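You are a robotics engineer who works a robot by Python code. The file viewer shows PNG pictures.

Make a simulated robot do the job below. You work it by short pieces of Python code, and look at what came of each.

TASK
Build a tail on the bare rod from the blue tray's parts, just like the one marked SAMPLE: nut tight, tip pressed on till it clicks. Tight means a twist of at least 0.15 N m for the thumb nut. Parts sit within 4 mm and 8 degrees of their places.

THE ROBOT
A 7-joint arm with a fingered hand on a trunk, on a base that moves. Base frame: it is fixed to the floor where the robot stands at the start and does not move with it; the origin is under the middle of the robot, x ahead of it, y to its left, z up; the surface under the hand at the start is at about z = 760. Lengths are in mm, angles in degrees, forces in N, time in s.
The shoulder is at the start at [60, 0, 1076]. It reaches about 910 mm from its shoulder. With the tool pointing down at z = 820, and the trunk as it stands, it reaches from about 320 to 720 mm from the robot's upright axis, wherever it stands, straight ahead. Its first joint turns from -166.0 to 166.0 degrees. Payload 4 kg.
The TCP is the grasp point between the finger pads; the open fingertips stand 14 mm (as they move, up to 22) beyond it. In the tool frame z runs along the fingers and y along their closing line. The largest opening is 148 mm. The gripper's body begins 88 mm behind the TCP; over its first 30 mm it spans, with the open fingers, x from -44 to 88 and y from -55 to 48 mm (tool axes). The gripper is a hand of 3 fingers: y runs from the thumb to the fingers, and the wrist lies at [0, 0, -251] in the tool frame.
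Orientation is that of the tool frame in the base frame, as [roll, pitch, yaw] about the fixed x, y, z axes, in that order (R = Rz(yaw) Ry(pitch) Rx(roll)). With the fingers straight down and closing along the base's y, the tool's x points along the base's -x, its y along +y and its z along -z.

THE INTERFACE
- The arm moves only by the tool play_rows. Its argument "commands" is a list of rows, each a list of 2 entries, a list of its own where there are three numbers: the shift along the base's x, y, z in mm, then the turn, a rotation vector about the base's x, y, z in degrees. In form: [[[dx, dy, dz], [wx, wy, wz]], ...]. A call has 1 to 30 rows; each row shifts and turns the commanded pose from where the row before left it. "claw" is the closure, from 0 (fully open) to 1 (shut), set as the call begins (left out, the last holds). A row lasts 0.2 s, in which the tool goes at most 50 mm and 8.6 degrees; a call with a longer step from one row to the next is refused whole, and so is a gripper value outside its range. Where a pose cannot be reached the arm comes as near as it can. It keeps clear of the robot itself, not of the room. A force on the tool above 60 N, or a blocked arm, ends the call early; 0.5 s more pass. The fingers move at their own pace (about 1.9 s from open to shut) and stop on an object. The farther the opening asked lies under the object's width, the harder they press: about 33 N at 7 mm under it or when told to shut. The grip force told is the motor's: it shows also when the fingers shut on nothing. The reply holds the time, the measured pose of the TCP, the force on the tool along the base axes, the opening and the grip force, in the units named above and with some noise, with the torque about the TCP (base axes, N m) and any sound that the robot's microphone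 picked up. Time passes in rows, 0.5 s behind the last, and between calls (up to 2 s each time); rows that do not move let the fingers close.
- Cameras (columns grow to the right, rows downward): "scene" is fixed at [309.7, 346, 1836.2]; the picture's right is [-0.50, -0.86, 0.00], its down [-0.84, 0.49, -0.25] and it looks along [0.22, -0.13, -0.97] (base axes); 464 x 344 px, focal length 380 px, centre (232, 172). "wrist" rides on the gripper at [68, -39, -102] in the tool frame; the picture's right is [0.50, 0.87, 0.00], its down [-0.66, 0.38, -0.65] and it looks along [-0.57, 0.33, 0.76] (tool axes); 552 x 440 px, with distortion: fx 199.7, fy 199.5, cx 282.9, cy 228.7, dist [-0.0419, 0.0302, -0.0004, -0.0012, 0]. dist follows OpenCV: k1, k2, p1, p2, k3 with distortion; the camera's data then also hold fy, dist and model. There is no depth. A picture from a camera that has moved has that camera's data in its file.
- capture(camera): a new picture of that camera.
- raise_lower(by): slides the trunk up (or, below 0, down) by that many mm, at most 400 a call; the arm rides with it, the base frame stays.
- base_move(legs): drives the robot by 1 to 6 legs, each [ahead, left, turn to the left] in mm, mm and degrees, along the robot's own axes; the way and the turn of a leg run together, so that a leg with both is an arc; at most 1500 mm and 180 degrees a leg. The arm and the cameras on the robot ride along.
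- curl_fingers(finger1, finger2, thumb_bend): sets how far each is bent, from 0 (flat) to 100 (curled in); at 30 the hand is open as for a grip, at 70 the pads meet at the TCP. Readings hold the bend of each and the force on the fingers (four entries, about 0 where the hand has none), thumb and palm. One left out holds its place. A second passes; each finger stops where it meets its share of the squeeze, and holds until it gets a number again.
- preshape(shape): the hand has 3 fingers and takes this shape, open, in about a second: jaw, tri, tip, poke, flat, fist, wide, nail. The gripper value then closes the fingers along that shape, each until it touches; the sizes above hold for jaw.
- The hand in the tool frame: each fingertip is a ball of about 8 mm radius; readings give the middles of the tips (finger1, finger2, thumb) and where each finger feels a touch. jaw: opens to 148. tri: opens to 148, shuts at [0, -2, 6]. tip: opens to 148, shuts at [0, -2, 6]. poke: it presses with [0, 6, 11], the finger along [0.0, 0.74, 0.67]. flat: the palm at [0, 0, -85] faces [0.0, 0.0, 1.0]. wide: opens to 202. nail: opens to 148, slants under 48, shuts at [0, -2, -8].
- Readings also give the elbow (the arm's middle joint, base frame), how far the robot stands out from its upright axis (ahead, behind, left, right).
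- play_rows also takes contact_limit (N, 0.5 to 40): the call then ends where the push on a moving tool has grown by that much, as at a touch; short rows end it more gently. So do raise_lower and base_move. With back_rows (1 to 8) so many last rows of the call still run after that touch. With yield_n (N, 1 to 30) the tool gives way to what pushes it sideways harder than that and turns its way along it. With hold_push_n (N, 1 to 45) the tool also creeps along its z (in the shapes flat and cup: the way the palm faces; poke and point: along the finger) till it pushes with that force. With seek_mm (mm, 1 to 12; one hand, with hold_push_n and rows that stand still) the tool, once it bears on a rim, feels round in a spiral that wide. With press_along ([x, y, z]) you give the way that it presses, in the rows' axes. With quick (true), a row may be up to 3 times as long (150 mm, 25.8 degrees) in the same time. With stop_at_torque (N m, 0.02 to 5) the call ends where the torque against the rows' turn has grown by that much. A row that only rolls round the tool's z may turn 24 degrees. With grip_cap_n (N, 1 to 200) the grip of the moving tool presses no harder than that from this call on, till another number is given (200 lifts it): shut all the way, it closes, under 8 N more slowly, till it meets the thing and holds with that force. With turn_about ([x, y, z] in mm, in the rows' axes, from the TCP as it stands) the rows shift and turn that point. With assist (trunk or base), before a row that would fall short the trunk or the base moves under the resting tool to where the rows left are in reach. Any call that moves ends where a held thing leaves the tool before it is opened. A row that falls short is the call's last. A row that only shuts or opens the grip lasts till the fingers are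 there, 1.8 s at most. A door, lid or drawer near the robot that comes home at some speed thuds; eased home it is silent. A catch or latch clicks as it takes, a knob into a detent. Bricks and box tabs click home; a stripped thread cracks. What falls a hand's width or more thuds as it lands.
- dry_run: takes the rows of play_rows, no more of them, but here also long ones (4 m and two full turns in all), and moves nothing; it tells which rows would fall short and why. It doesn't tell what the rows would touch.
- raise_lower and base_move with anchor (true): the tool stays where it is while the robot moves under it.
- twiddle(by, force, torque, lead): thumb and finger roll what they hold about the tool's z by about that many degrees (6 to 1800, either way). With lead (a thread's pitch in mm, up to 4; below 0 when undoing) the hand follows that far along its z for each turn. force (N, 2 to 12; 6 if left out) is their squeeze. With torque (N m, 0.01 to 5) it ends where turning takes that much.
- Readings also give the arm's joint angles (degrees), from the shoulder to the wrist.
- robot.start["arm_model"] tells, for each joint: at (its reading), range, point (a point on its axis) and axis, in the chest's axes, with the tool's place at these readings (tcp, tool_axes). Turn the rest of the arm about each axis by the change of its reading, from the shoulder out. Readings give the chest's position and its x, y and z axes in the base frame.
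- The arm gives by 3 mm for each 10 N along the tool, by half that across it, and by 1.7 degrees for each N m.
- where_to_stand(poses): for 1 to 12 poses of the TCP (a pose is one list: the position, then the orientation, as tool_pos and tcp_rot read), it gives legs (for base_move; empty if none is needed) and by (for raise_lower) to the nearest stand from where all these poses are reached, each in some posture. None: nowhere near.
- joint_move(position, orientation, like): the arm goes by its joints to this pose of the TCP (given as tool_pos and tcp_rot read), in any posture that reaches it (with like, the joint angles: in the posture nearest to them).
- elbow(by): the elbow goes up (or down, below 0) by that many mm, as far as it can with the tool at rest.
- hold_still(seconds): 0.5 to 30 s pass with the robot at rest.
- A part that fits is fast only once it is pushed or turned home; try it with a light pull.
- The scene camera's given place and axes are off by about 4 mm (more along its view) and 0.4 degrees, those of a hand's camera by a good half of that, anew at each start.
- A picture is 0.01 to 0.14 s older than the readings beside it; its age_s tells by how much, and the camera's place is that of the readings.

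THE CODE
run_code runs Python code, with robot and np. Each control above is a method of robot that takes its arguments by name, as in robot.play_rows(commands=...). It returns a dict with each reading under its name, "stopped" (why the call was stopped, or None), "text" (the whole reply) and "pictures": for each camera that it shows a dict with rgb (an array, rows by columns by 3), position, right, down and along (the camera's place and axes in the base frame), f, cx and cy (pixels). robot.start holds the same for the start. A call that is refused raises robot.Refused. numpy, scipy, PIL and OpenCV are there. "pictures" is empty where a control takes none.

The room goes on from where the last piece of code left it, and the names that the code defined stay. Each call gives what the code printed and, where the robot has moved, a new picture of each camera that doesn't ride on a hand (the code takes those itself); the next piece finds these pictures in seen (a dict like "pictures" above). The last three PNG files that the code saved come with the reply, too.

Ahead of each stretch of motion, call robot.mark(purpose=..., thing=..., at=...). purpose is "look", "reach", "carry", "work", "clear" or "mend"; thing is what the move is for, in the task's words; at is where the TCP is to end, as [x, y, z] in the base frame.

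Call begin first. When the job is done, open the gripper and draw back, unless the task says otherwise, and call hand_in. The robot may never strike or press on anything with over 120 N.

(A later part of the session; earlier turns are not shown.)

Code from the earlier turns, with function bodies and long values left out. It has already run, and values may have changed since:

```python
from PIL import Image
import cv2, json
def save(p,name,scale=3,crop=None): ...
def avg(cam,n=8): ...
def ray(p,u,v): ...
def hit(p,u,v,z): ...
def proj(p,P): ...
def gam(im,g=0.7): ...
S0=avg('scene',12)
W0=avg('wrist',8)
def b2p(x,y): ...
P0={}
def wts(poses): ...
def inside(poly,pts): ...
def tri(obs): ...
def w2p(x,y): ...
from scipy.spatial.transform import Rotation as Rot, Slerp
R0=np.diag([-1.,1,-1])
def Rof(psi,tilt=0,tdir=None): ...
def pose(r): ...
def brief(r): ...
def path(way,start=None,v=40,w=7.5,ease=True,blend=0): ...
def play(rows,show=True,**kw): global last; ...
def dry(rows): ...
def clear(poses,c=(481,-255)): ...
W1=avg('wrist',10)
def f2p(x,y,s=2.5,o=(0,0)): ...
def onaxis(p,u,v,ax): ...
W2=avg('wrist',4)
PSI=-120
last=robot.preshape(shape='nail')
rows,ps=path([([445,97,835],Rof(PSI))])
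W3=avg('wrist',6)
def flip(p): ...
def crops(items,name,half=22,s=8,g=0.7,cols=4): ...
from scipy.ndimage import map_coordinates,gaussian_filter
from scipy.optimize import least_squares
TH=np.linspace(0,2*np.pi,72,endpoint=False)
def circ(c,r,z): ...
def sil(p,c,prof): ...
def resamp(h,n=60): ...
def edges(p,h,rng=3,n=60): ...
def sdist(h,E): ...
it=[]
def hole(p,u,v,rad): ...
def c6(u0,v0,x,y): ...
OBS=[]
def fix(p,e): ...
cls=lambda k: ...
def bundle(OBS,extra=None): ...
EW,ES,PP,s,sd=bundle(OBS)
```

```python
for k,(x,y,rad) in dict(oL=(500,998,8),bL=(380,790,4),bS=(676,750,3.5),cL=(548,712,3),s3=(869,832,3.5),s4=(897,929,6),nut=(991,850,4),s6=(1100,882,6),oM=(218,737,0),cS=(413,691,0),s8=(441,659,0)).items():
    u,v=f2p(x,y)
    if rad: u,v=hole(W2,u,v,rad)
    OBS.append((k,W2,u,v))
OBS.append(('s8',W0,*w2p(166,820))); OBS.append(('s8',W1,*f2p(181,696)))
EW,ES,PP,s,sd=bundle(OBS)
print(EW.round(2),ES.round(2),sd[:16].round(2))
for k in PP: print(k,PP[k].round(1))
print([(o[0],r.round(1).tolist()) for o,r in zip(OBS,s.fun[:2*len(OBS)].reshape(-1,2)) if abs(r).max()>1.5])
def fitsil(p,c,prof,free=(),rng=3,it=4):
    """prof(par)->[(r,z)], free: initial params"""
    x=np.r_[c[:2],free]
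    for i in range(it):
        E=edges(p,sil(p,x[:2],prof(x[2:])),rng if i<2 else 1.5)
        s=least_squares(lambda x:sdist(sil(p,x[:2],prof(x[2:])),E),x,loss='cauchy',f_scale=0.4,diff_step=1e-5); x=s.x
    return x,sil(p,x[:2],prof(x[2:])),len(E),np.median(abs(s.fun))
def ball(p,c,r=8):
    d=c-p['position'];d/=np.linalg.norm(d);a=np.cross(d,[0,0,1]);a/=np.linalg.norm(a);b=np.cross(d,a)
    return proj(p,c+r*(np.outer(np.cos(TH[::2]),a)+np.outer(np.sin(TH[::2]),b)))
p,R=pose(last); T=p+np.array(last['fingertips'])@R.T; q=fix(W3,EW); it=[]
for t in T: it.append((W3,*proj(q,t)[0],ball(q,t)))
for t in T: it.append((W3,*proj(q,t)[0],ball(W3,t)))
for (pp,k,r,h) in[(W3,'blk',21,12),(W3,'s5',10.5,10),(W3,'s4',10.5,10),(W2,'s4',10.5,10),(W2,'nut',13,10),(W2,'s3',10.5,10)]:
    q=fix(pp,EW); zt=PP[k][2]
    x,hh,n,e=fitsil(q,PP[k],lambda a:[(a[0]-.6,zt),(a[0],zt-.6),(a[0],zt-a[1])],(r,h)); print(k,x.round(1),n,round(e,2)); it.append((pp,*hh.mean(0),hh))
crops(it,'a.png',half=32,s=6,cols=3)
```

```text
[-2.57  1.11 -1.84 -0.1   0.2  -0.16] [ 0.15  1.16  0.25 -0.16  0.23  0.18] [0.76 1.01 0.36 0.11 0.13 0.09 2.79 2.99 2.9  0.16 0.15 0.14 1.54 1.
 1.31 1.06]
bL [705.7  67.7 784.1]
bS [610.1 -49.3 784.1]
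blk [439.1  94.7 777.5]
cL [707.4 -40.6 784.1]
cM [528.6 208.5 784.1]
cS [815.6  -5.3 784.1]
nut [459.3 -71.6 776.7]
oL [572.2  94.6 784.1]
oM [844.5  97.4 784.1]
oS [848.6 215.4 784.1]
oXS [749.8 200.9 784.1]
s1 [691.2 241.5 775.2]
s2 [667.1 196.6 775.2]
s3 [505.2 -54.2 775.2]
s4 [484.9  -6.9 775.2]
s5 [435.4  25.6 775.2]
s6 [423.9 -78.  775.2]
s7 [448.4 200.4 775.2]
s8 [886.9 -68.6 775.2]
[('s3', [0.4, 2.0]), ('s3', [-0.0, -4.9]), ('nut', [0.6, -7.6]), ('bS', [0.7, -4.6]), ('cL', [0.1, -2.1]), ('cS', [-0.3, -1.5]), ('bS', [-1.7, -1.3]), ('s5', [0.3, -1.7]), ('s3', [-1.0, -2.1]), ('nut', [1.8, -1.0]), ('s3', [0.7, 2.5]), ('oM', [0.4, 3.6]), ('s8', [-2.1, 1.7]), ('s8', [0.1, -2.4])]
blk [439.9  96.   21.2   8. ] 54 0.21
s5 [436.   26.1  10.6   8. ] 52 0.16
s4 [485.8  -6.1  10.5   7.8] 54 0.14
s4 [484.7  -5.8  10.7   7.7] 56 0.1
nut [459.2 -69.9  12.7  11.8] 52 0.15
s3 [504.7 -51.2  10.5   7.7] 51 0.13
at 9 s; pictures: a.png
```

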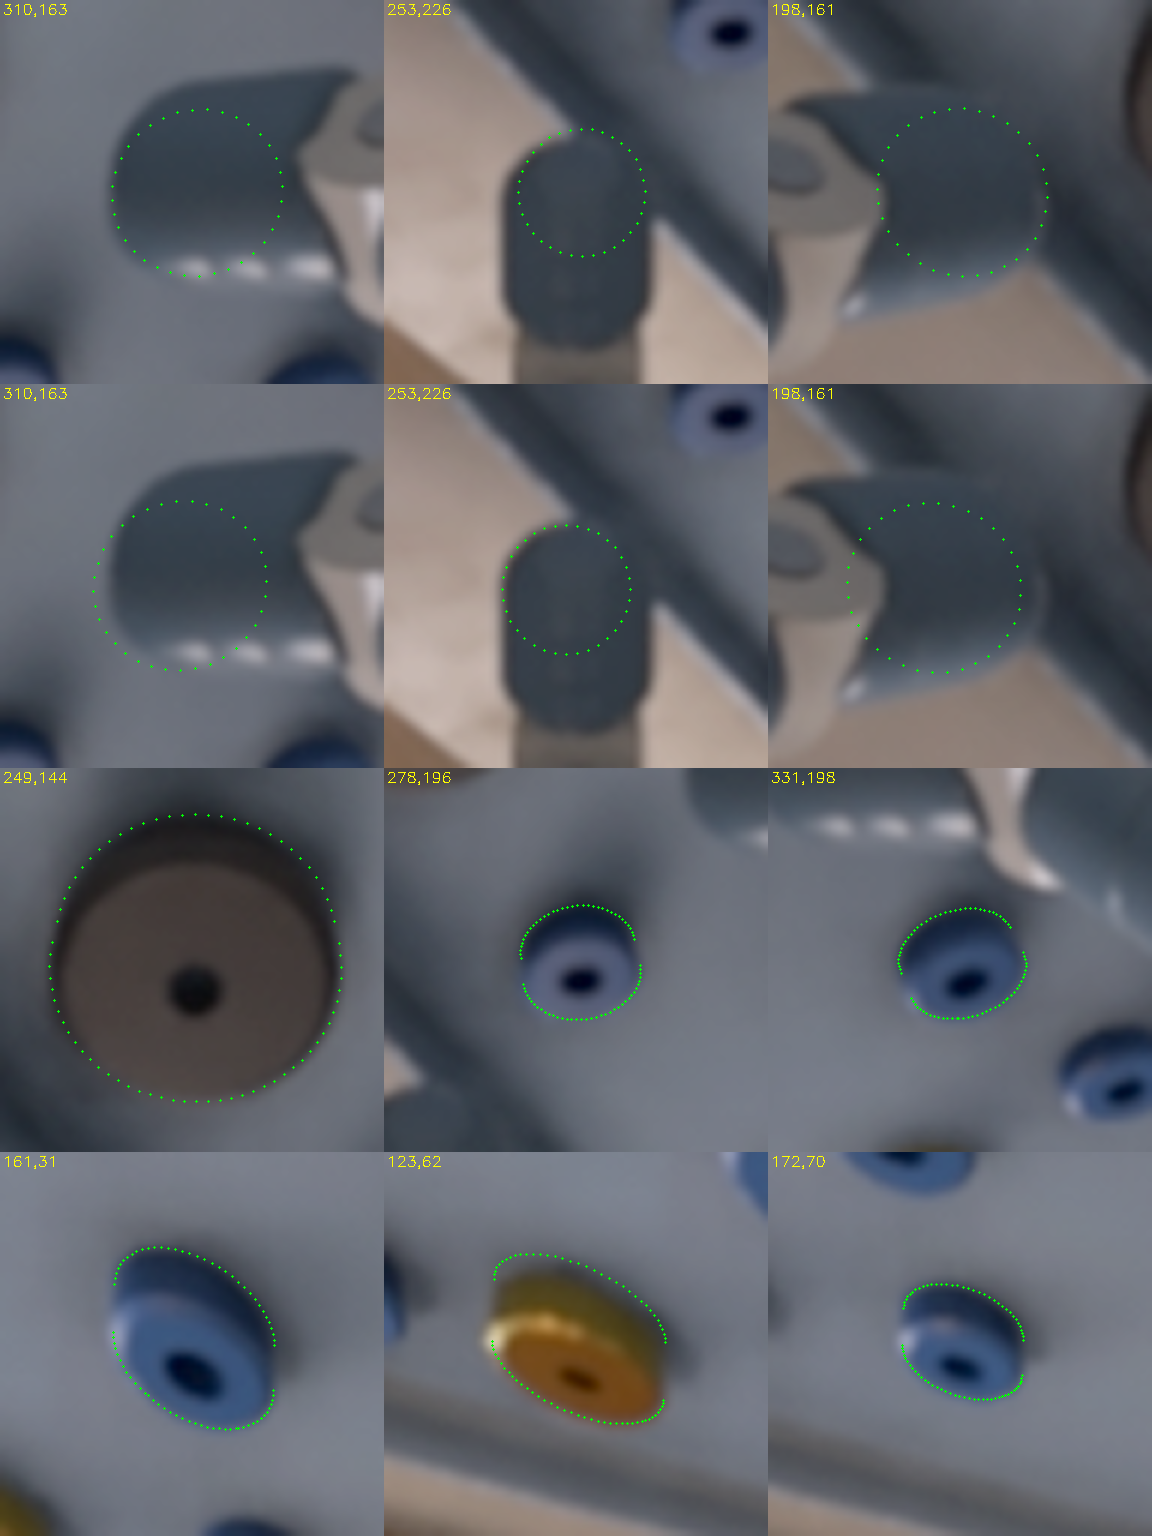

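```python
def shiftpic(p,b):
    q=dict(p); M=Rot.from_euler('z',b[2],degrees=True).as_matrix(); c=np.array([550,50,0])
    q['position']=M@(p['position']-c)+c+[b[0],b[1],0]
    for k in('right','down','along'): q[k]=M@p[k]
    return q
def bundle(OBS,perpic=0.4,basesd=(5,5,.4)):
    names=sorted({o[0] for o in OBS}); C=sorted({cls(k) for k in names}); pics=[]
    for o in OBS:
        if 'dist' in o[1] and not any(o[1] is q for q in pics): pics.append(o[1])
    n0=15+6*len(pics)
    x0=np.r_[np.zeros(n0),[1060 if c=='rod' else 775 for c in C],np.concatenate([P0[k][:2] for k in names])]
    def un(x): return {k:np.r_[x[n0+len(C)+2*i:n0+len(C)+2*i+2],x[n0+C.index(cls(k))]] for i,k in enumerate(names)}
    idx=[next((i for i,q in enumerate(pics) if q is o[1]),-1) for o in OBS]
    def res(x):
        P=un(x); r=[]; Q=[]
        for i,p in enumerate(pics):
            q=fix(p,x[:6]+x[15+6*i:21+6*i]); Q.append(shiftpic(q,x[12:15]) if (p is W0 or p is W1) else q)
        Q.append(fix(S0,x[6:12]))
        for (k,p,u,v),i in zip(OBS,idx):
            d=np.linalg.norm(P[k]-p['position'])
            r+=list((proj(Q[i],P[k])[0]-(u,v))/(np.hypot(0.35,0.3*200/d) if i>=0 else 0.25))
        return np.r_[r,x[:3]/2,x[3:6]/.25,x[6:9]/[3,3,6],x[9:12]/.35,x[12:15]/basesd,(x[15:n0].reshape(-1,6)/(perpic*np.array([1,1,1,.15,.15,.15]))).ravel()]
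    s=least_squares(res,x0,loss='soft_l1',f_scale=1.5); cov=np.linalg.inv(s.jac.T@s.jac)
    print('EW',s.x[:6].round(2),'ES',s.x[6:12].round(2),'base',s.x[12:15].round(2),'cost',round(s.cost,1),'sd',np.sqrt(np.diag(cov))[:6].round(2))
    print(s.x[15:n0].reshape(-1,6).round(2))
    print([(o[0],i,r.round(1).tolist()) for o,i,r in zip(OBS,idx,s.fun[:2*len(OBS)].reshape(-1,2)) if abs(r).max()>1.5])
    return s.x[:6],s.x[6:12],un(s.x)
EW,ES,PP=bundle(OBS)
for k in PP: print(k,PP[k].round(1))
```

```text
EW [-2.15 -0.19 -1.72 -0.13 -0.05 -0.06] ES [ 0.46  0.68  5.9  -0.18  0.21  0.4 ] base [-0.84  2.62 -0.23] cost 19.5 sd [0.72 1.06 0.61 0.11 0.14 0.1 ]
[[-0.22  0.18 -0.06 -0.03 -0.    0.01]
 [ 0.08 -0.5  -0.1   0.06  0.01 -0.04]
 [-0.12 -0.05 -0.05 -0.01 -0.03  0.  ]
 [ 0.18  0.28  0.15 -0.01  0.02  0.03]]
[('oM', 3, [0.6, 2.4]), ('s8', 2, [-0.5, 1.7])]
bL [704.6  67.5 784. ]
bS [608.7 -47.7 784. ]
blk [439.1  95.6 777.1]
cL [705.2 -39.4 784. ]
cM [528.9 208.4 784. ]
cS [812.4  -4.9 784. ]
nut [458.8 -69.5 776. ]
oL [571.8  94.9 784. ]
oM [842.4  96.7 784. ]
oS [847.2 214.3 784. ]
oXS [748.7 200.2 784. ]
s1 [690.8 240.8 774.7]
s2 [666.7 196.2 774.7]
s3 [504.5 -51.7 774.7]
s4 [484.7  -5.9 774.7]
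s5 [435.2  26.8 774.7]
s6 [423.7 -76.4 774.7]
s7 [448.9 201.1 774.7]
s8 [885.6 -69.2 774.7]
at 9 s; pictures: none, as the robot has not moved
```

```python
q=fix(W3,EW)
for x,y in[(600,400),(700,512),(760,575),(900,722),(1100,935)]: print('rim',hit(q,*f2p(x,y),780).round())
for x,y in[(440,640),(880,628)]:
    print('distal joint',[ (Rof(PSI).T@(hit(q,*f2p(x,y),z)-pose(last)[0])).round() for z in(843,848,853)])
def st(r):
    return f"t{r['t']} p{r['tool_pos']} rot{r['tcp_rot']} F{r['ft_force']} T{r['wrist_torque']} gap{r['finger_gap']} gf{r['gripper_force']} ff{r['finger forces']} tips{r['fingertips']} el{r['elbow']} ch{r['chest position'][2]} STOP:{r['stopped']} "+' | '.join(l for l in r['text'].split('\n') if not l.startswith(('t:','tool_pos','tcp_rot','ft_force','wrist_torque','finger_gap','gripper_force','shape','bend','finger forces','fingertips','joint','elbow','trunk travel','robot x','stands out','chest')))
def play(rows,show=True,**kw):
    global last
    r=robot.play_rows(commands=rows,**kw); last=r
    if show: print(st(r))
    return r
def go(way,v=40,w=7.5,blend=0,**kw):
    rows,ps=path(way,v=v,w=w,blend=blend); return play(rows,**kw)
RV=Rof(PSI)
go([([439.3,95.7,788],RV)],v=20,claw=0.645)
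W4=avg('wrist',4); save(gam(flip(W4)),'a.png',2.5)
```

```text
rim [402. -48. 780.]
rim [399.  48. 780.]
rim [397.  87. 780.]
rim [393. 154. 780.]
rim [390. 214. 780.]
distal joint [array([49., 25., -8.]), array([ 50.,  21., -13.]), array([ 51.,  18., -18.])]
distal joint [array([  1., -54.,  -8.]), array([  4., -53., -13.]), array([  8., -52., -18.])]
t10.2 p[439.3, 97.0, 787.3] rot[-180.0, 0.0, 29.9] F[-0.6, 1.2, -0.5] T[0.01, 0.0, -0.01] gap51.4 gf0.0 ff[0.0, 0.0, 0.0, 0.1, 0.0, 0.0] tips[[29.3, 17.0, -5.5], [-28.4, 17.5, -5.3], [-0.1, -33.9, -5.4]] el[331.0, 66.0, 1342.5] ch1077.0 STOP:None
at 10 s; pictures: scene, a.png
```

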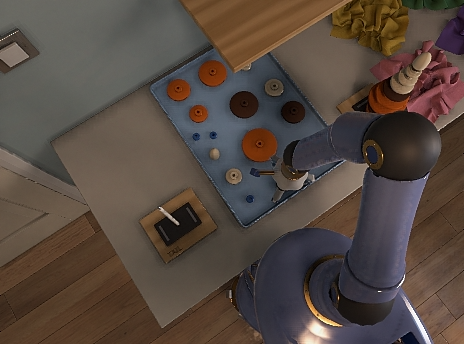

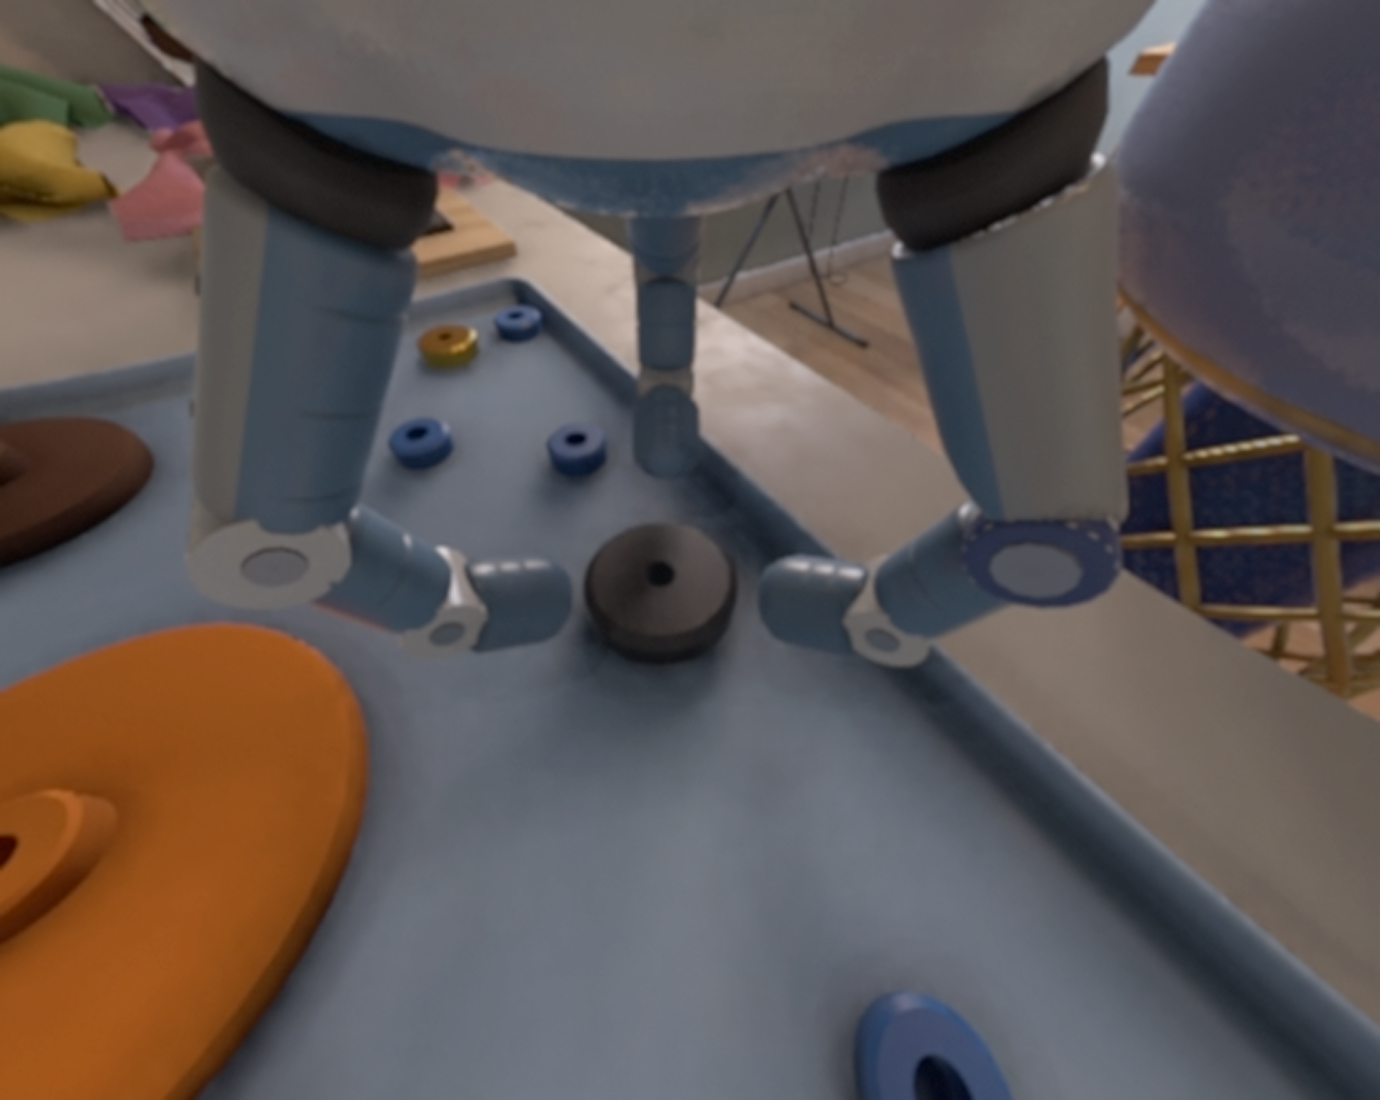

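```python
u,v=hole(W4,*f2p(660,572),9); OBS.append(('blk',W4,u,v))
for k,(x,y,rad) in dict(s5=(577,438,5),s4=(416,433,5),s6=(518,315,3.5),nut=(446,336,3)).items(): OBS.append((k,W4,*hole(W4,*f2p(x,y),rad)))
EW,ES,PP=bundle(OBS); print(PP['blk'],PP['s5'],PP['oL'],hit(fix(W4,EW),u,v,PP['blk'][2]))
c=PP['blk']
r=go([([c[0],c[1],782],RV),([c[0],c[1],761],RV)],v=4,claw=0.672,contact_limit=3)
W5=avg('wrist',4); save(gam(flip(W5)),'a.png',5,(150,150,400,300))
```

```text
EW [-2.65  0.07 -0.98 -0.11  0.   -0.08] ES [ 0.68  0.53 10.43 -0.17  0.26  0.35] base [-0.29  3.24 -0.22] cost 24.2 sd [0.7  1.04 0.57 0.11 0.14 0.1 ]
[[ 0.28  0.52 -0.26 -0.06  0.04  0.02]
 [ 0.08 -0.46 -0.09  0.05  0.01 -0.04]
 [-0.11 -0.06 -0.02 -0.01 -0.03 -0.  ]
 [ 0.14  0.33  0.14 -0.02  0.02  0.02]
 [-0.66 -0.28  0.19  0.03 -0.04 -0.01]]
[('oM', 3, [0.6, 2.4]), ('s8', 2, [-0.4, 1.7])]
[439.3840322   95.06357676 778.0256985 ] [435.40611973  26.71389655 775.72491292] [571.21560253  94.497341   784.9137508 ] [440.11205934  94.14466778 778.0256985 ]
t12.4 p[441.4, 95.7, 765.7] rot[-180.0, 0.0, 30.0] F[0.5, -0.6, 0.8] T[-0.01, 0.0, 0.03] gap48.7 gf0.0 ff[0.3, 0.1, 0.1, 0.0, 0.1, 0.0] tips[[28.1, 16.6, -7.0], [-27.3, 15.7, -7.3], [-0.7, -31.7, -7.9]] el[356.3, 72.5, 1328.0] ch1076.9 STOP:stopped in row 8: the force on the tool changed by as much as was asked; the commanded pose now lies on the row's line, as far along as the tool got stopped in row 8: the force on the tool changed by as much as was asked; the commanded pose now lies on the row's line, as far along as the tool got
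at 12 s; pictures: scene, a.png
```

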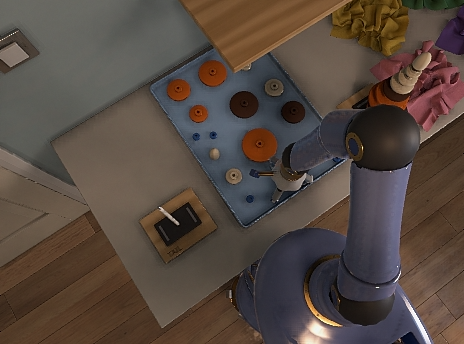

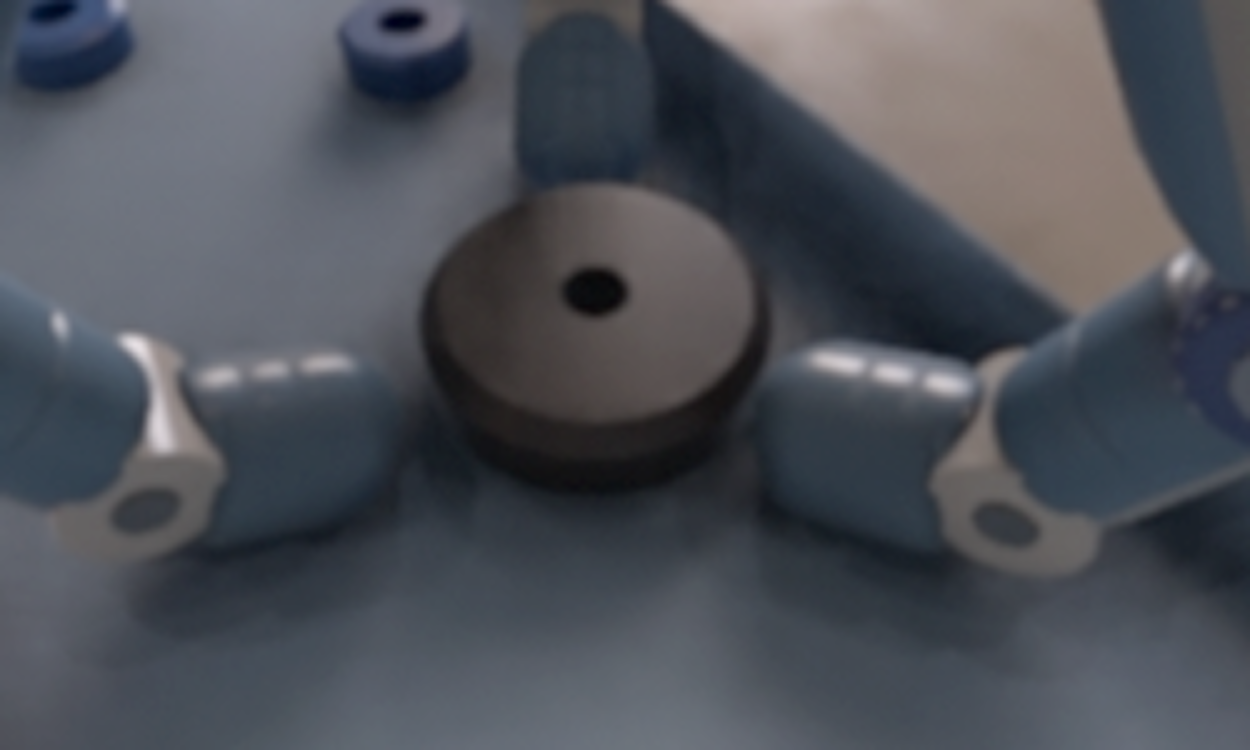

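```python
Z=[[0,0,0],[0,0,0]]
def tipc(r):
    T=np.array(r['fingertips']); A=2*(T[1:,:2]-T[0,:2]); b=(T[1:,:2]**2).sum(1)-(T[0,:2]**2).sum(); c=np.linalg.solve(A,b)
    return np.r_[c,T[:,2].mean()],np.linalg.norm(T[0,:2]-c)
r=play([[[-1.2,-0.6,0.3],[0,0,0]],Z,Z],claw=1.0,grip_cap_n=12); print(tipc(r))
robot.mark(purpose='carry',thing='black collar',at=[492,413,1010])
p,_=pose(last)
r=go([(p+[0,0,28],RV)],v=9); print(tipc(r))
W6=avg('wrist',4); save(gam(flip(W6),0.55),'a.png',5,(150,150,400,300))
S=fix(S0,ES); 
b=hit(S,130+483/10-.45,180+440/10-.45,780); t,_=onaxis(S,130+292/10-.45,180+277/10-.45,b[:2]); print(b,t)
```

```text
t13.5 p[440.7, 95.0, 764.4] rot[-180.0, 0.0, 29.9] F[0.2, -0.9, 0.8] T[-0.02, 0.0, -0.01] gap39.1 gf11.8 ff[9.7, 9.2, 0.1, 0.0, 10.0, 0.0] tips[[23.8, 13.9, -9.3], [-22.9, 13.6, -8.5], [-0.8, -26.5, -8.3]] el[356.3, 72.5, 1328.0] ch1077.0 STOP:None mean force: [-0.37, 0.06, -0.16] | touch: [[19.1, 10.6, -8.6], [-17.7, 11.0, -9.1], [-1.2, -20.7, -6.2]]
(array([ 0.53591337,  0.37615176, -8.7       ]), np.float64(26.909332914262095))
t14.8 p[440.4, 93.2, 793.3] rot[179.8, 0.0, 30.4] F[0.7, -0.7, -0.1] T[0.01, 0.02, -0.01] gap38.3 gf11.9 ff[10.4, 9.8, 0.0, 0.0, 10.5, 0.0] tips[[23.8, 13.9, -9.3], [-22.9, 13.6, -8.5], [-0.8, -26.5, -8.3]] el[324.2, 66.3, 1346.0] ch1077.0 STOP:None touch: [[18.7, 9.9, -9.3], [-17.7, 10.7, -8.3], [-0.9, -21.1, -8.2]]
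(array([ 0.53591337,  0.37615176, -8.7       ]), np.float64(26.909332914262095))
[488.96544691 408.05454626 780.        ] [ 488.95429243  408.08566451 1064.87899402]
at 15 s; pictures: scene, a.png
```

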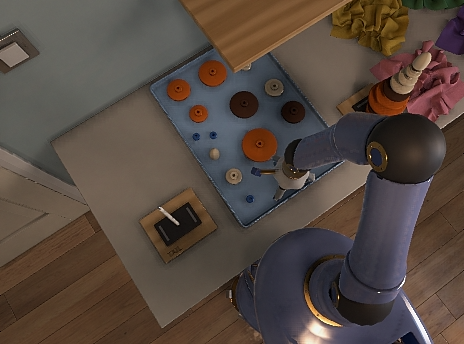

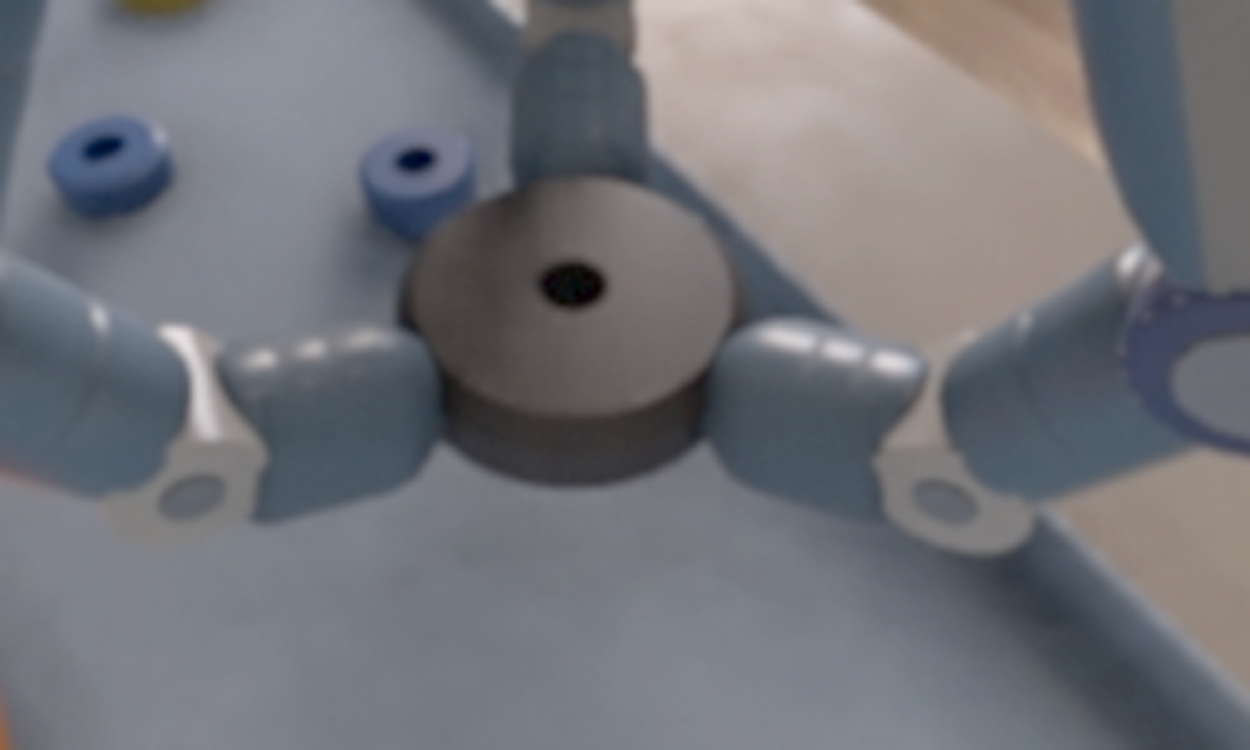

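```python
robot.mark(purpose='carry',thing='black collar',at=[489,408,1010])
r=go([([455,230,1040],RV),([478,368,1135],RV)],blend=2)
W7=avg('wrist',6); save(gam(flip(W7),0.7),'a.png',2.5)
```

```text
t17.9 p[475.7, 368.2, 1134.3] rot[-179.9, -0.1, 29.9] F[-0.3, 0.4, 0.9] T[0.05, 0.01, 0.05] gap38.3 gf12.2 ff[9.3, 9.5, 0.1, 0.0, 9.4, 0.0] tips[[23.8, 13.9, -9.3], [-22.9, 13.6, -8.5], [0.8, -25.5, -8.8]] el[227.5, 156.4, 1408.5] ch1077.2 STOP:None touch: [[19.8, 10.7, -9.3], [-17.9, 11.3, -9.0], [-0.1, -19.8, -9.3]]
at 18 s; pictures: scene, a.png
```

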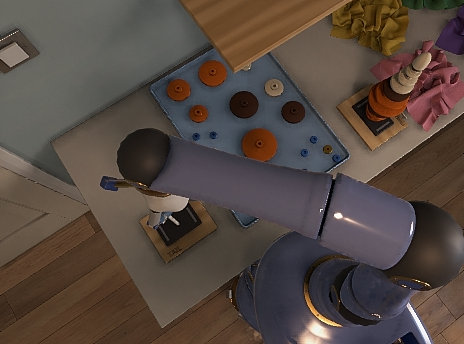

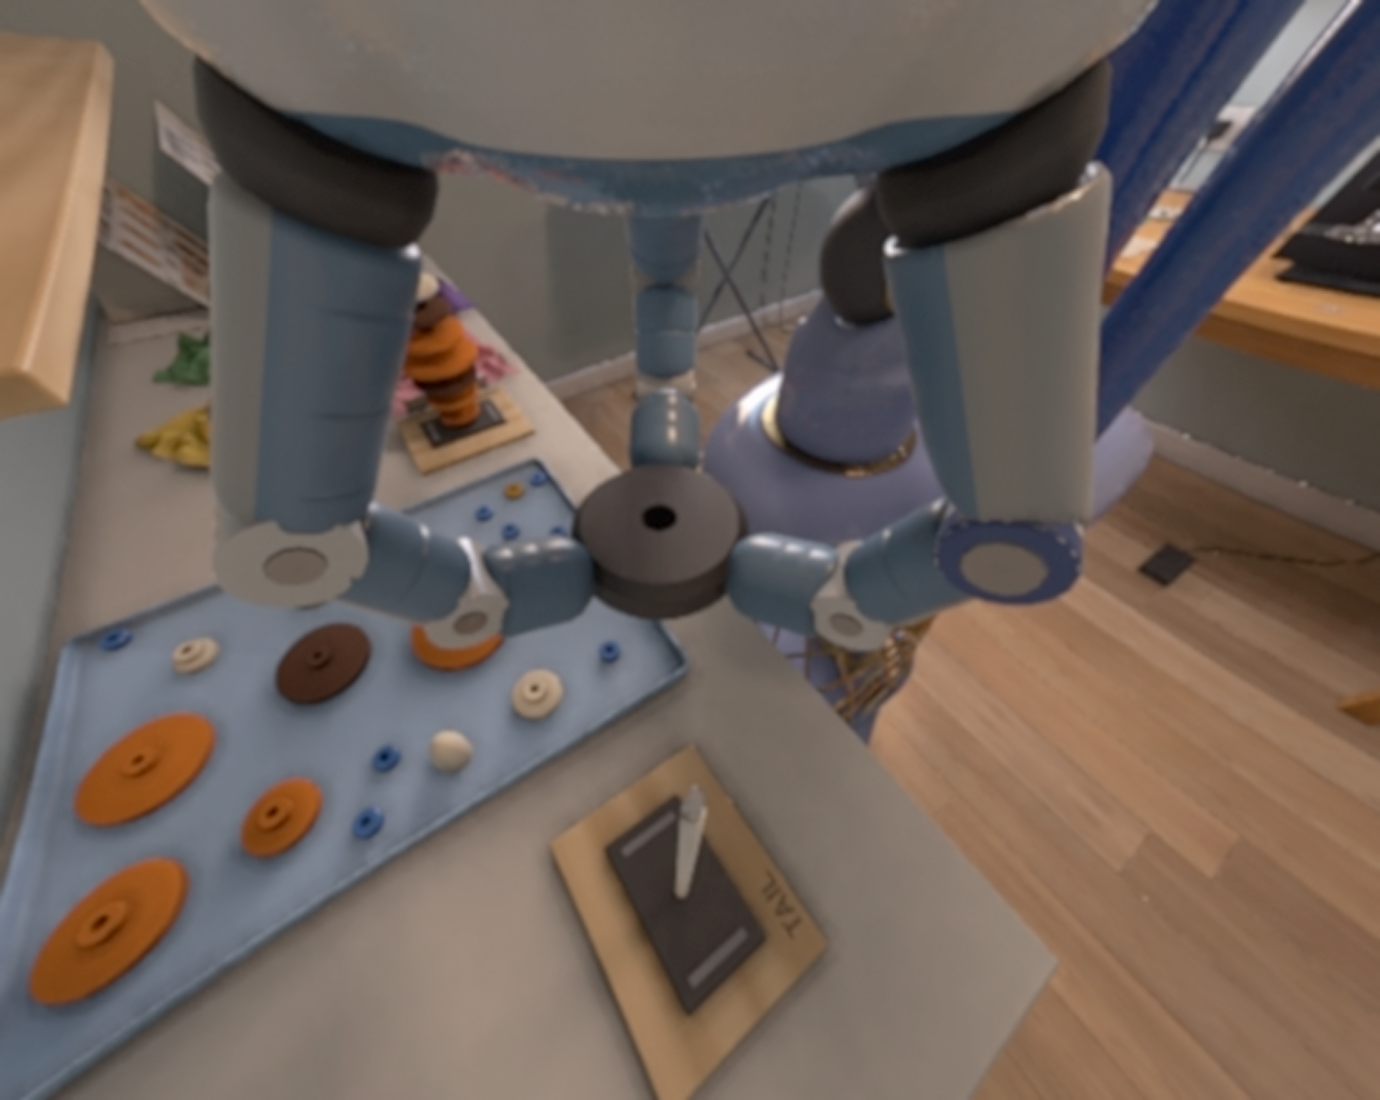

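```python
save(gam(flip(W7),0.8),'a.png',16,(250,300,305,370))
for k,(x,y,rad) in dict(oS=(100,922,5),oM=(137,761,4),oXS=(272,813,4),bL=(318,657,3),cM=(535,689,3),cS=(187,651,2.5),s1=(366,821,3.5),s2=(384,755,3),s7=(610,650,2.5),s8=(112,637,2.5)).items(): OBS.append((k,W7,*hole(W7,*f2p(x,y),rad)))
EW,ES,PP=bundle(OBS)
for k in PP: print(k,PP[k].round(1))
q=fix(W7,EW);S=fix(S0,ES)
print(tri([(q,*f2p(682,893)),(S,130+483/10-.45,180+440/10-.45)]))
print(tri([(q,*f2p(694,790)),(S,130+292/10-.45,180+277/10-.45)]))
print('shelf corner',tri([(q,*f2p(30,368)),(S,233.7,69.5)]), 'low',tri([(q,*f2p(68,402)),(S,234.3,72.3)]))
```

```text
EW [-2.3  -0.49 -1.32 -0.17 -0.06  0.05] ES [ 0.71  1.57  4.61 -0.1   0.21  0.39] base [-0.97  1.97 -0.2 ] cost 33.8 sd [0.6  0.98 0.55 0.1  0.09 0.09]
[[ 0.31  0.37 -0.29 -0.05  0.06  0.  ]
 [ 0.11 -0.46 -0.13  0.05  0.01 -0.02]
 [-0.15 -0.04 -0.11 -0.02 -0.04 -0.01]
 [ 0.07  0.71  0.09 -0.03  0.06  0.  ]
 [-0.6  -0.58  0.28  0.05 -0.04 -0.02]
 [ 0.04  0.03  0.11 -0.01 -0.04  0.04]]
[('oM', 3, [0.7, 1.8]), ('cS', 3, [2.0, 0.5]), ('s8', 3, [0.2, -1.8]), ('s8', 2, [-1.0, 2.4])]
bL [705.7  66.7 783.9]
bS [609.3 -48.7 783.9]
blk [439.7  94.9 776.7]
cL [706.4 -40.5 783.9]
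cM [529.2 207.6 783.9]
cS [816.9  -6.1 783.9]
nut [459.1 -70.4 776.1]
oL [572.3  94.3 783.9]
oM [844.3  96.1 783.9]
oS [848.3 213.5 783.9]
oXS [749.7 199.5 783.9]
s1 [690.4 240.4 774.6]
s2 [667.4 195.6 774.6]
s3 [504.9 -52.8 774.6]
s4 [485.1  -6.8 774.6]
s5 [435.6  26.1 774.6]
s6 [423.9 -77.3 774.6]
s7 [449.4 200.6 774.6]
s8 [888.  -70.4 774.6]
(array([489.71769972, 410.94842308, 775.85276566]), [1.1049443674709571, 1.1049443674710113])
(array([ 488.0192423 ,  408.68612141, 1072.30736196]), [0.6245629931554333, 0.6245629931554639])
shelf corner (array([ 651.94754998,  136.3128396 , 1120.00468926]), [0.12551368278757238, 0.1255136827875719]) low (array([ 654.11672167,  133.49909554, 1102.65880035]), [0.2331276048494296, 0.23312760484912465])
at 18 s; pictures: a.png
```

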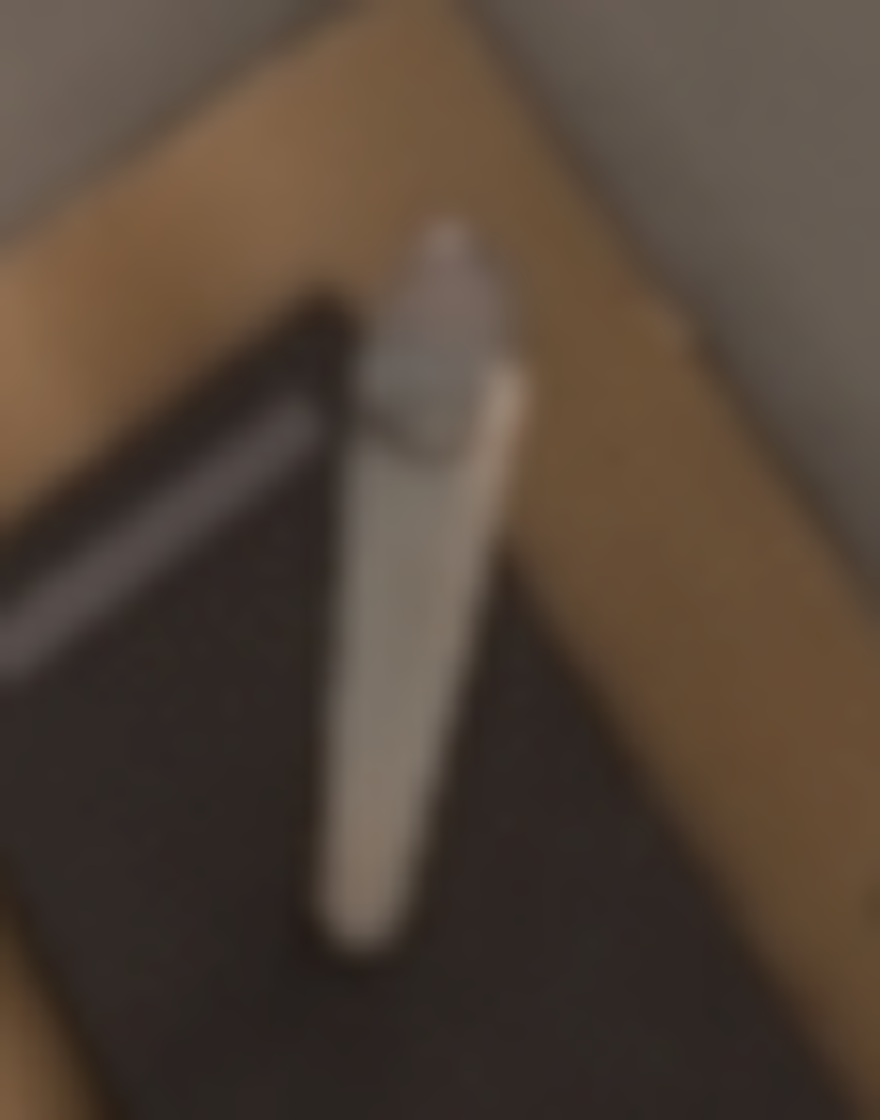

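```python
r=go([([489,410,1112],RV)],v=20)
W8=avg('wrist',8); save(gam(flip(W8),0.7),'a.png',8,(205,175,335,335))
q=fix(W8,EW); print(551-proj(q,[489,410,1075])[0][0],439-proj(q,[489,410,1075])[0][1])
```

```text
t19.2 p[490.2, 411.1, 1111.1] rot[-179.9, 0.1, 29.8] F[1.0, -0.4, -0.3] T[0.01, -0.03, -0.01] gap38.3 gf11.8 ff[9.1, 9.4, 0.0, 0.0, 9.4, 0.1] tips[[23.8, 13.9, -9.3], [-22.9, 13.6, -8.5], [0.8, -25.5, -8.8]] el[278.9, 162.5, 1388.8] ch1077.2 STOP:None touch: [[20.7, 11.5, -8.2], [-18.2, 11.5, -9.0], [-0.2, -19.9, -9.2]]
266.338727270606 248.4080562033851
at 19 s; pictures: scene, a.png
```

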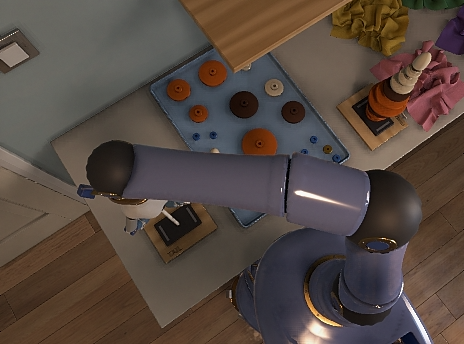

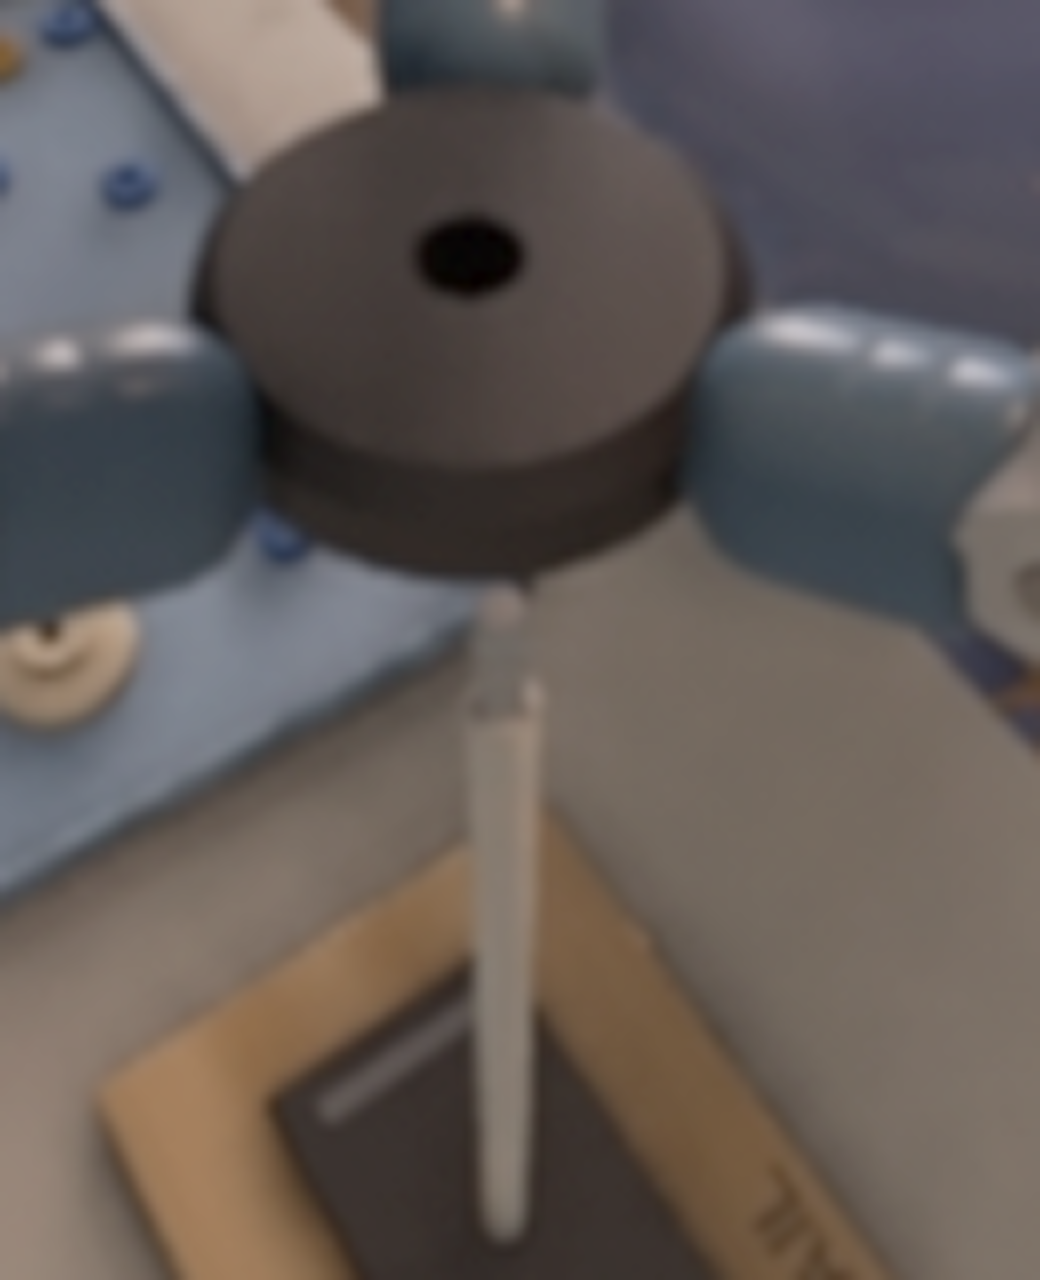

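```python
q7,q8=fix(W7,EW),fix(W8,EW)
print('tip',tri([(q7,*f2p(445,232,16,(250,300))),(q8,*f2p(504,598,8,(205,175)))]))
print('shoulder',tri([(q7,*f2p(438,398,16,(250,300))),(q8,*f2p(506,692,8,(205,175)))]))
print('base',hit(q7,*f2p(360,908,16,(250,300)),777),hit(q8,*f2p(505,1222,8,(205,175)),777))
def camtool(P):
    """tool pose implied by a wrist picture's camera data"""
    A=np.c_[P['right'],P['down'],P['along']]; R=A@AT.T; return P['position']-R@CT,R
pr=[robot.capture(camera='wrist') for _ in range(12)]
print(pr[0].keys())
ATs=[];CTs=[]
for r in pr:
    P=r['pictures']['wrist']
    if 'tool_pos' in r:
        p,R=pose(r); ATs.append(R.T@np.c_[P['right'],P['down'],P['along']]); CTs.append(R.T@(P['position']-p)); print(r['t'],r['tool_pos'],r['tcp_rot'],P['position'])
```

```text
tip (array([ 486.16017431,  406.05376982, 1065.05920788]), [0.47417756152809254, 0.47417756152813006])
shoulder (array([ 488.77732578,  410.63564876, 1054.25828359]), [0.6520214807438937, 0.6520214807439215])
base [489.54710927 410.74094369 777.        ] [488.12056906 410.8889689  777.        ]
dict_keys(['stopped', 'text', 'taken', 'pictures'])
at 19 s; pictures: none, as the robot has not moved
```

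```python
print(pr[0]['taken'],pr[0]['text'])
ROD=np.array([488.8,410.7])
print(onaxis(q7,*f2p(445,232,16,(250,300)),ROD),onaxis(q8,*f2p(504,598,8,(205,175)),ROD),onaxis(S,130+292/10-.45,180+277/10-.45,ROD))
print(onaxis(q7,*f2p(438,398,16,(250,300)),ROD),onaxis(q8,*f2p(506,692,8,(205,175)),ROD))
print([r['pictures']['wrist']['position'] for r in pr[:5]],[r['pictures']['wrist']['along'] for r in pr[:5]])
AT=R0.T@np.c_[W0['right'],W0['down'],W0['along']]; print(AT)
a=np.array([-np.cos(np.pi/6),np.sin(np.pi/6),0]); el=np.arctan2(102,np.hypot(68,39)); 
print(R0.T@(W0['position']-robot.start['tool_pos']),pose(last)[1].T@(W8['position']-pose(last)[0]))
p,R=pose(last); u,v=hole(W8,*f2p(470,255,8,(205,175)),11)
for dz in(11,12.3,13.5): print(dz,(hit(q8,u,v,p[2]+dz)-p).round(2))
print('tips',R@tipc(last)[0])
it=[]
for q,W,zt in((q7,W7,1070),(q8,W8,1070)):
    h=np.vstack([sil(q,ROD,[(3.75,777),(3.75,1054)])[::3],sil(q,ROD,[(2.5,1054),(2.5,zt-2),(1.5,zt)])[::3]]); it.append((W,*proj(q,[*ROD,930])[0],h))
crops(it,'a.png',half=55,s=7,cols=2)
```

```text
taken
(array([ 489.90333662,  409.76295847, 1086.47953832]), np.float64(155.43177466791178)) (array([ 488.44358789,  410.90756325, 1074.48670199]), np.float64(158.60338988924755)) (array([ 489.14600028,  409.72859459, 1066.00252897]), np.float64(788.8700353716621))
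(array([ 489.28132477,  410.27238147, 1053.49954024]), np.float64(187.67412878956193)) (array([ 488.25392592,  411.02005958, 1054.58967555]), np.float64(176.13139681924585))
[array([ 529.6,  477. , 1211.3]), array([ 529.6,  477. , 1211.3]), array([ 529.6,  477. , 1211.3]), array([ 529.6,  477. , 1211.3]), array([ 529.6,  477. , 1211.3])] [array([-0.3301, -0.564 , -0.7569]), array([-0.3301, -0.564 , -0.7569]), array([-0.3301, -0.564 , -0.7569]), array([-0.3301, -0.564 , -0.7569]), array([-0.3301, -0.564 , -0.7569])]
[[ 4.994e-01 -6.554e-01 -5.666e-01]
 [ 8.663e-01  3.776e-01  3.268e-01]
 [-2.000e-04 -6.541e-01  7.564e-01]]
[  69.1  -39.7 -101.7] [  66.76555904  -37.77999759 -100.2508948 ]
11 [-0.34 -3.28 11.  ]
12.3 [ 0.21 -2.25 12.3 ]
13.5 [ 0.73 -1.29 13.5 ]
tips [ 1.01403804 -0.67009483  8.86384466]
at 19 s; pictures: a.png
```

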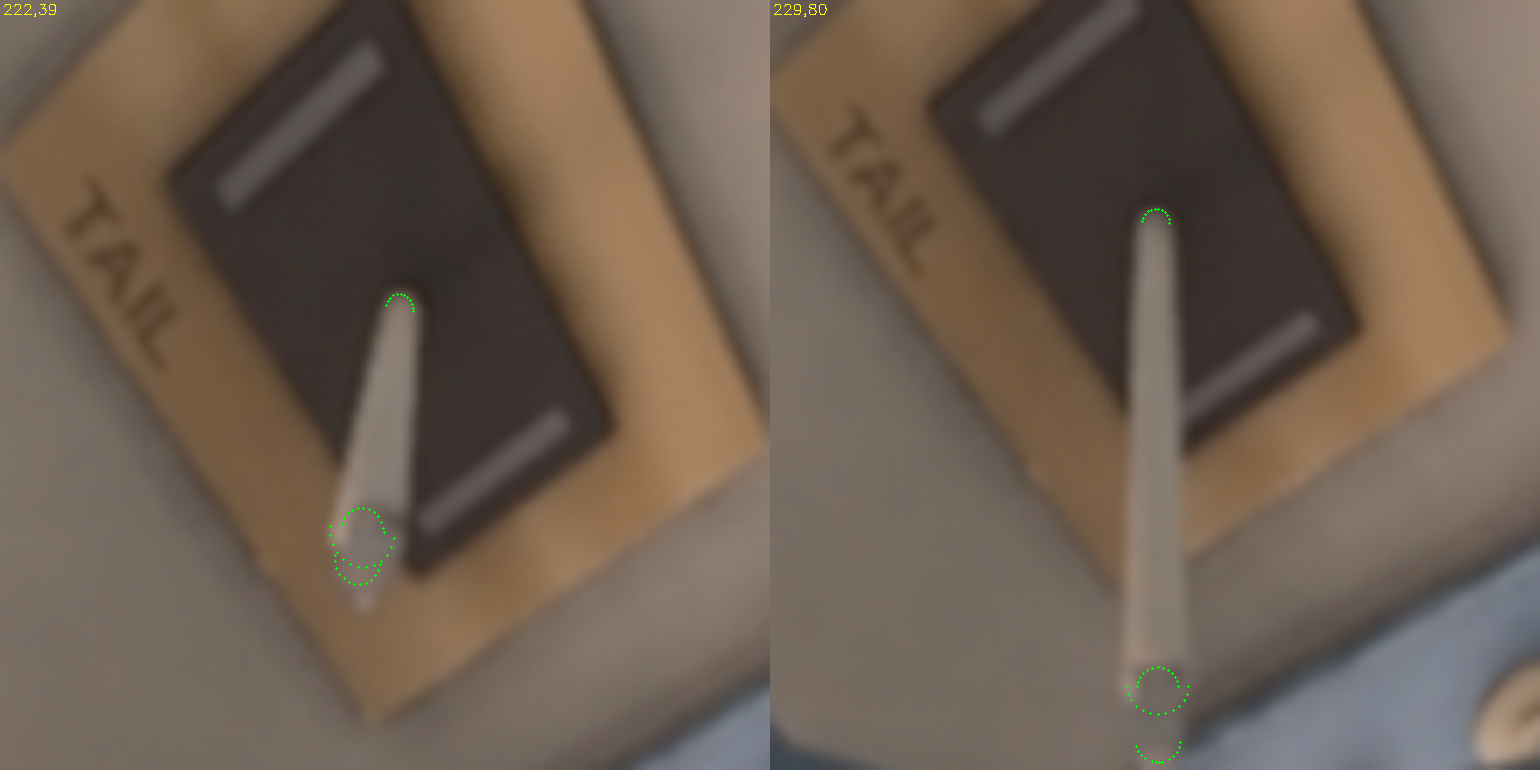

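```python
rd={'W0':(W0,[319.2,-144.6,1005.7],[180,-.1,-180]),'W1':(W1,[447.6,-84.2,914.1],[153.3,37.9,85.4]),'W2':(W2,[532.6,70.8,913.9],[153.4,38,85.9]),'W3':(W3,[443.9,96,834.9],[-180,0,29.9]),'W4':(W4,[439.3,97,787.3],[-180,0,29.9]),'W5':(W5,[441.4,95.7,765.7],[-180,0,30]),'W6':(W6,[440.4,93.2,793.3],[179.8,0,30.4]),'W7':(W7,[475.7,368.2,1134.3],[-179.9,-.1,29.9]),'W8':(W8,[490.2,411.1,1111.1],[-179.9,.1,29.8])}
for k,(W,p,e) in rd.items():
    R=Rot.from_euler('xyz',e,degrees=True).as_matrix(); A=np.c_[W['right'],W['down'],W['along']]
    print(k,(R.T@(W['position']-p)).round(2),np.degrees(Rot.from_matrix(R.T@A@AT.T).as_rotvec()).round(2))
P=robot.capture(camera='wrist')['pictures']['wrist']; print(P['position'],W8['position'],P['age_s'])
for i in range(2):
    r=robot.hold_still(seconds=0.5); P=robot.capture(camera='wrist')['pictures']['wrist']; p,R=pose(r); print(r['t'],r['tool_pos'],r['tcp_rot'],P['position'],(R.T@(P['position']-p)).round(2),r['ft_force'])
last=r
```

```text
W0 [  69.28  -39.7  -101.58] [ 0.  -0.1  0. ]
W1 [  65.46  -40.37 -100.04] [-0.09 -0.15 -0.17]
W2 [  69.13  -40.52 -101.56] [ 0.11 -0.08  0.09]
W3 [  68.16  -38.9  -100.2 ] [ 0.08 -0.01  0.03]
W4 [  67.71  -38.12 -102.7 ] [0.   0.06 0.04]
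W5 [  67.54  -37.79 -101.6 ] [ 0.08  0.05 -0.02]
W6 [  67.44  -38.91 -102.24] [ 0.14 -0.02  0.06]
W7 [  67.2   -38.7  -102.52] [-0.02  0.03 -0.09]
W8 [  66.77  -37.78 -100.25] [ 0.05  0.06 -0.06]
[ 529.6  477.  1211.3] [ 529.6  477.  1211.3] 0.085
19.7 [490.8, 412.3, 1112.5] [-179.9, 0.1, 29.9] [ 529.4  476.8 1212.2] [ 65.44 -36.85 -99.75] [-0.1, 0.0, -0.2]
20.2 [490.8, 412.3, 1112.5] [-179.9, 0.1, 29.9] [ 529.3  476.8 1212.2] [ 65.35 -36.9  -99.75] [-1.0, 0.4, 0.0]
at 20 s; pictures: scene
```

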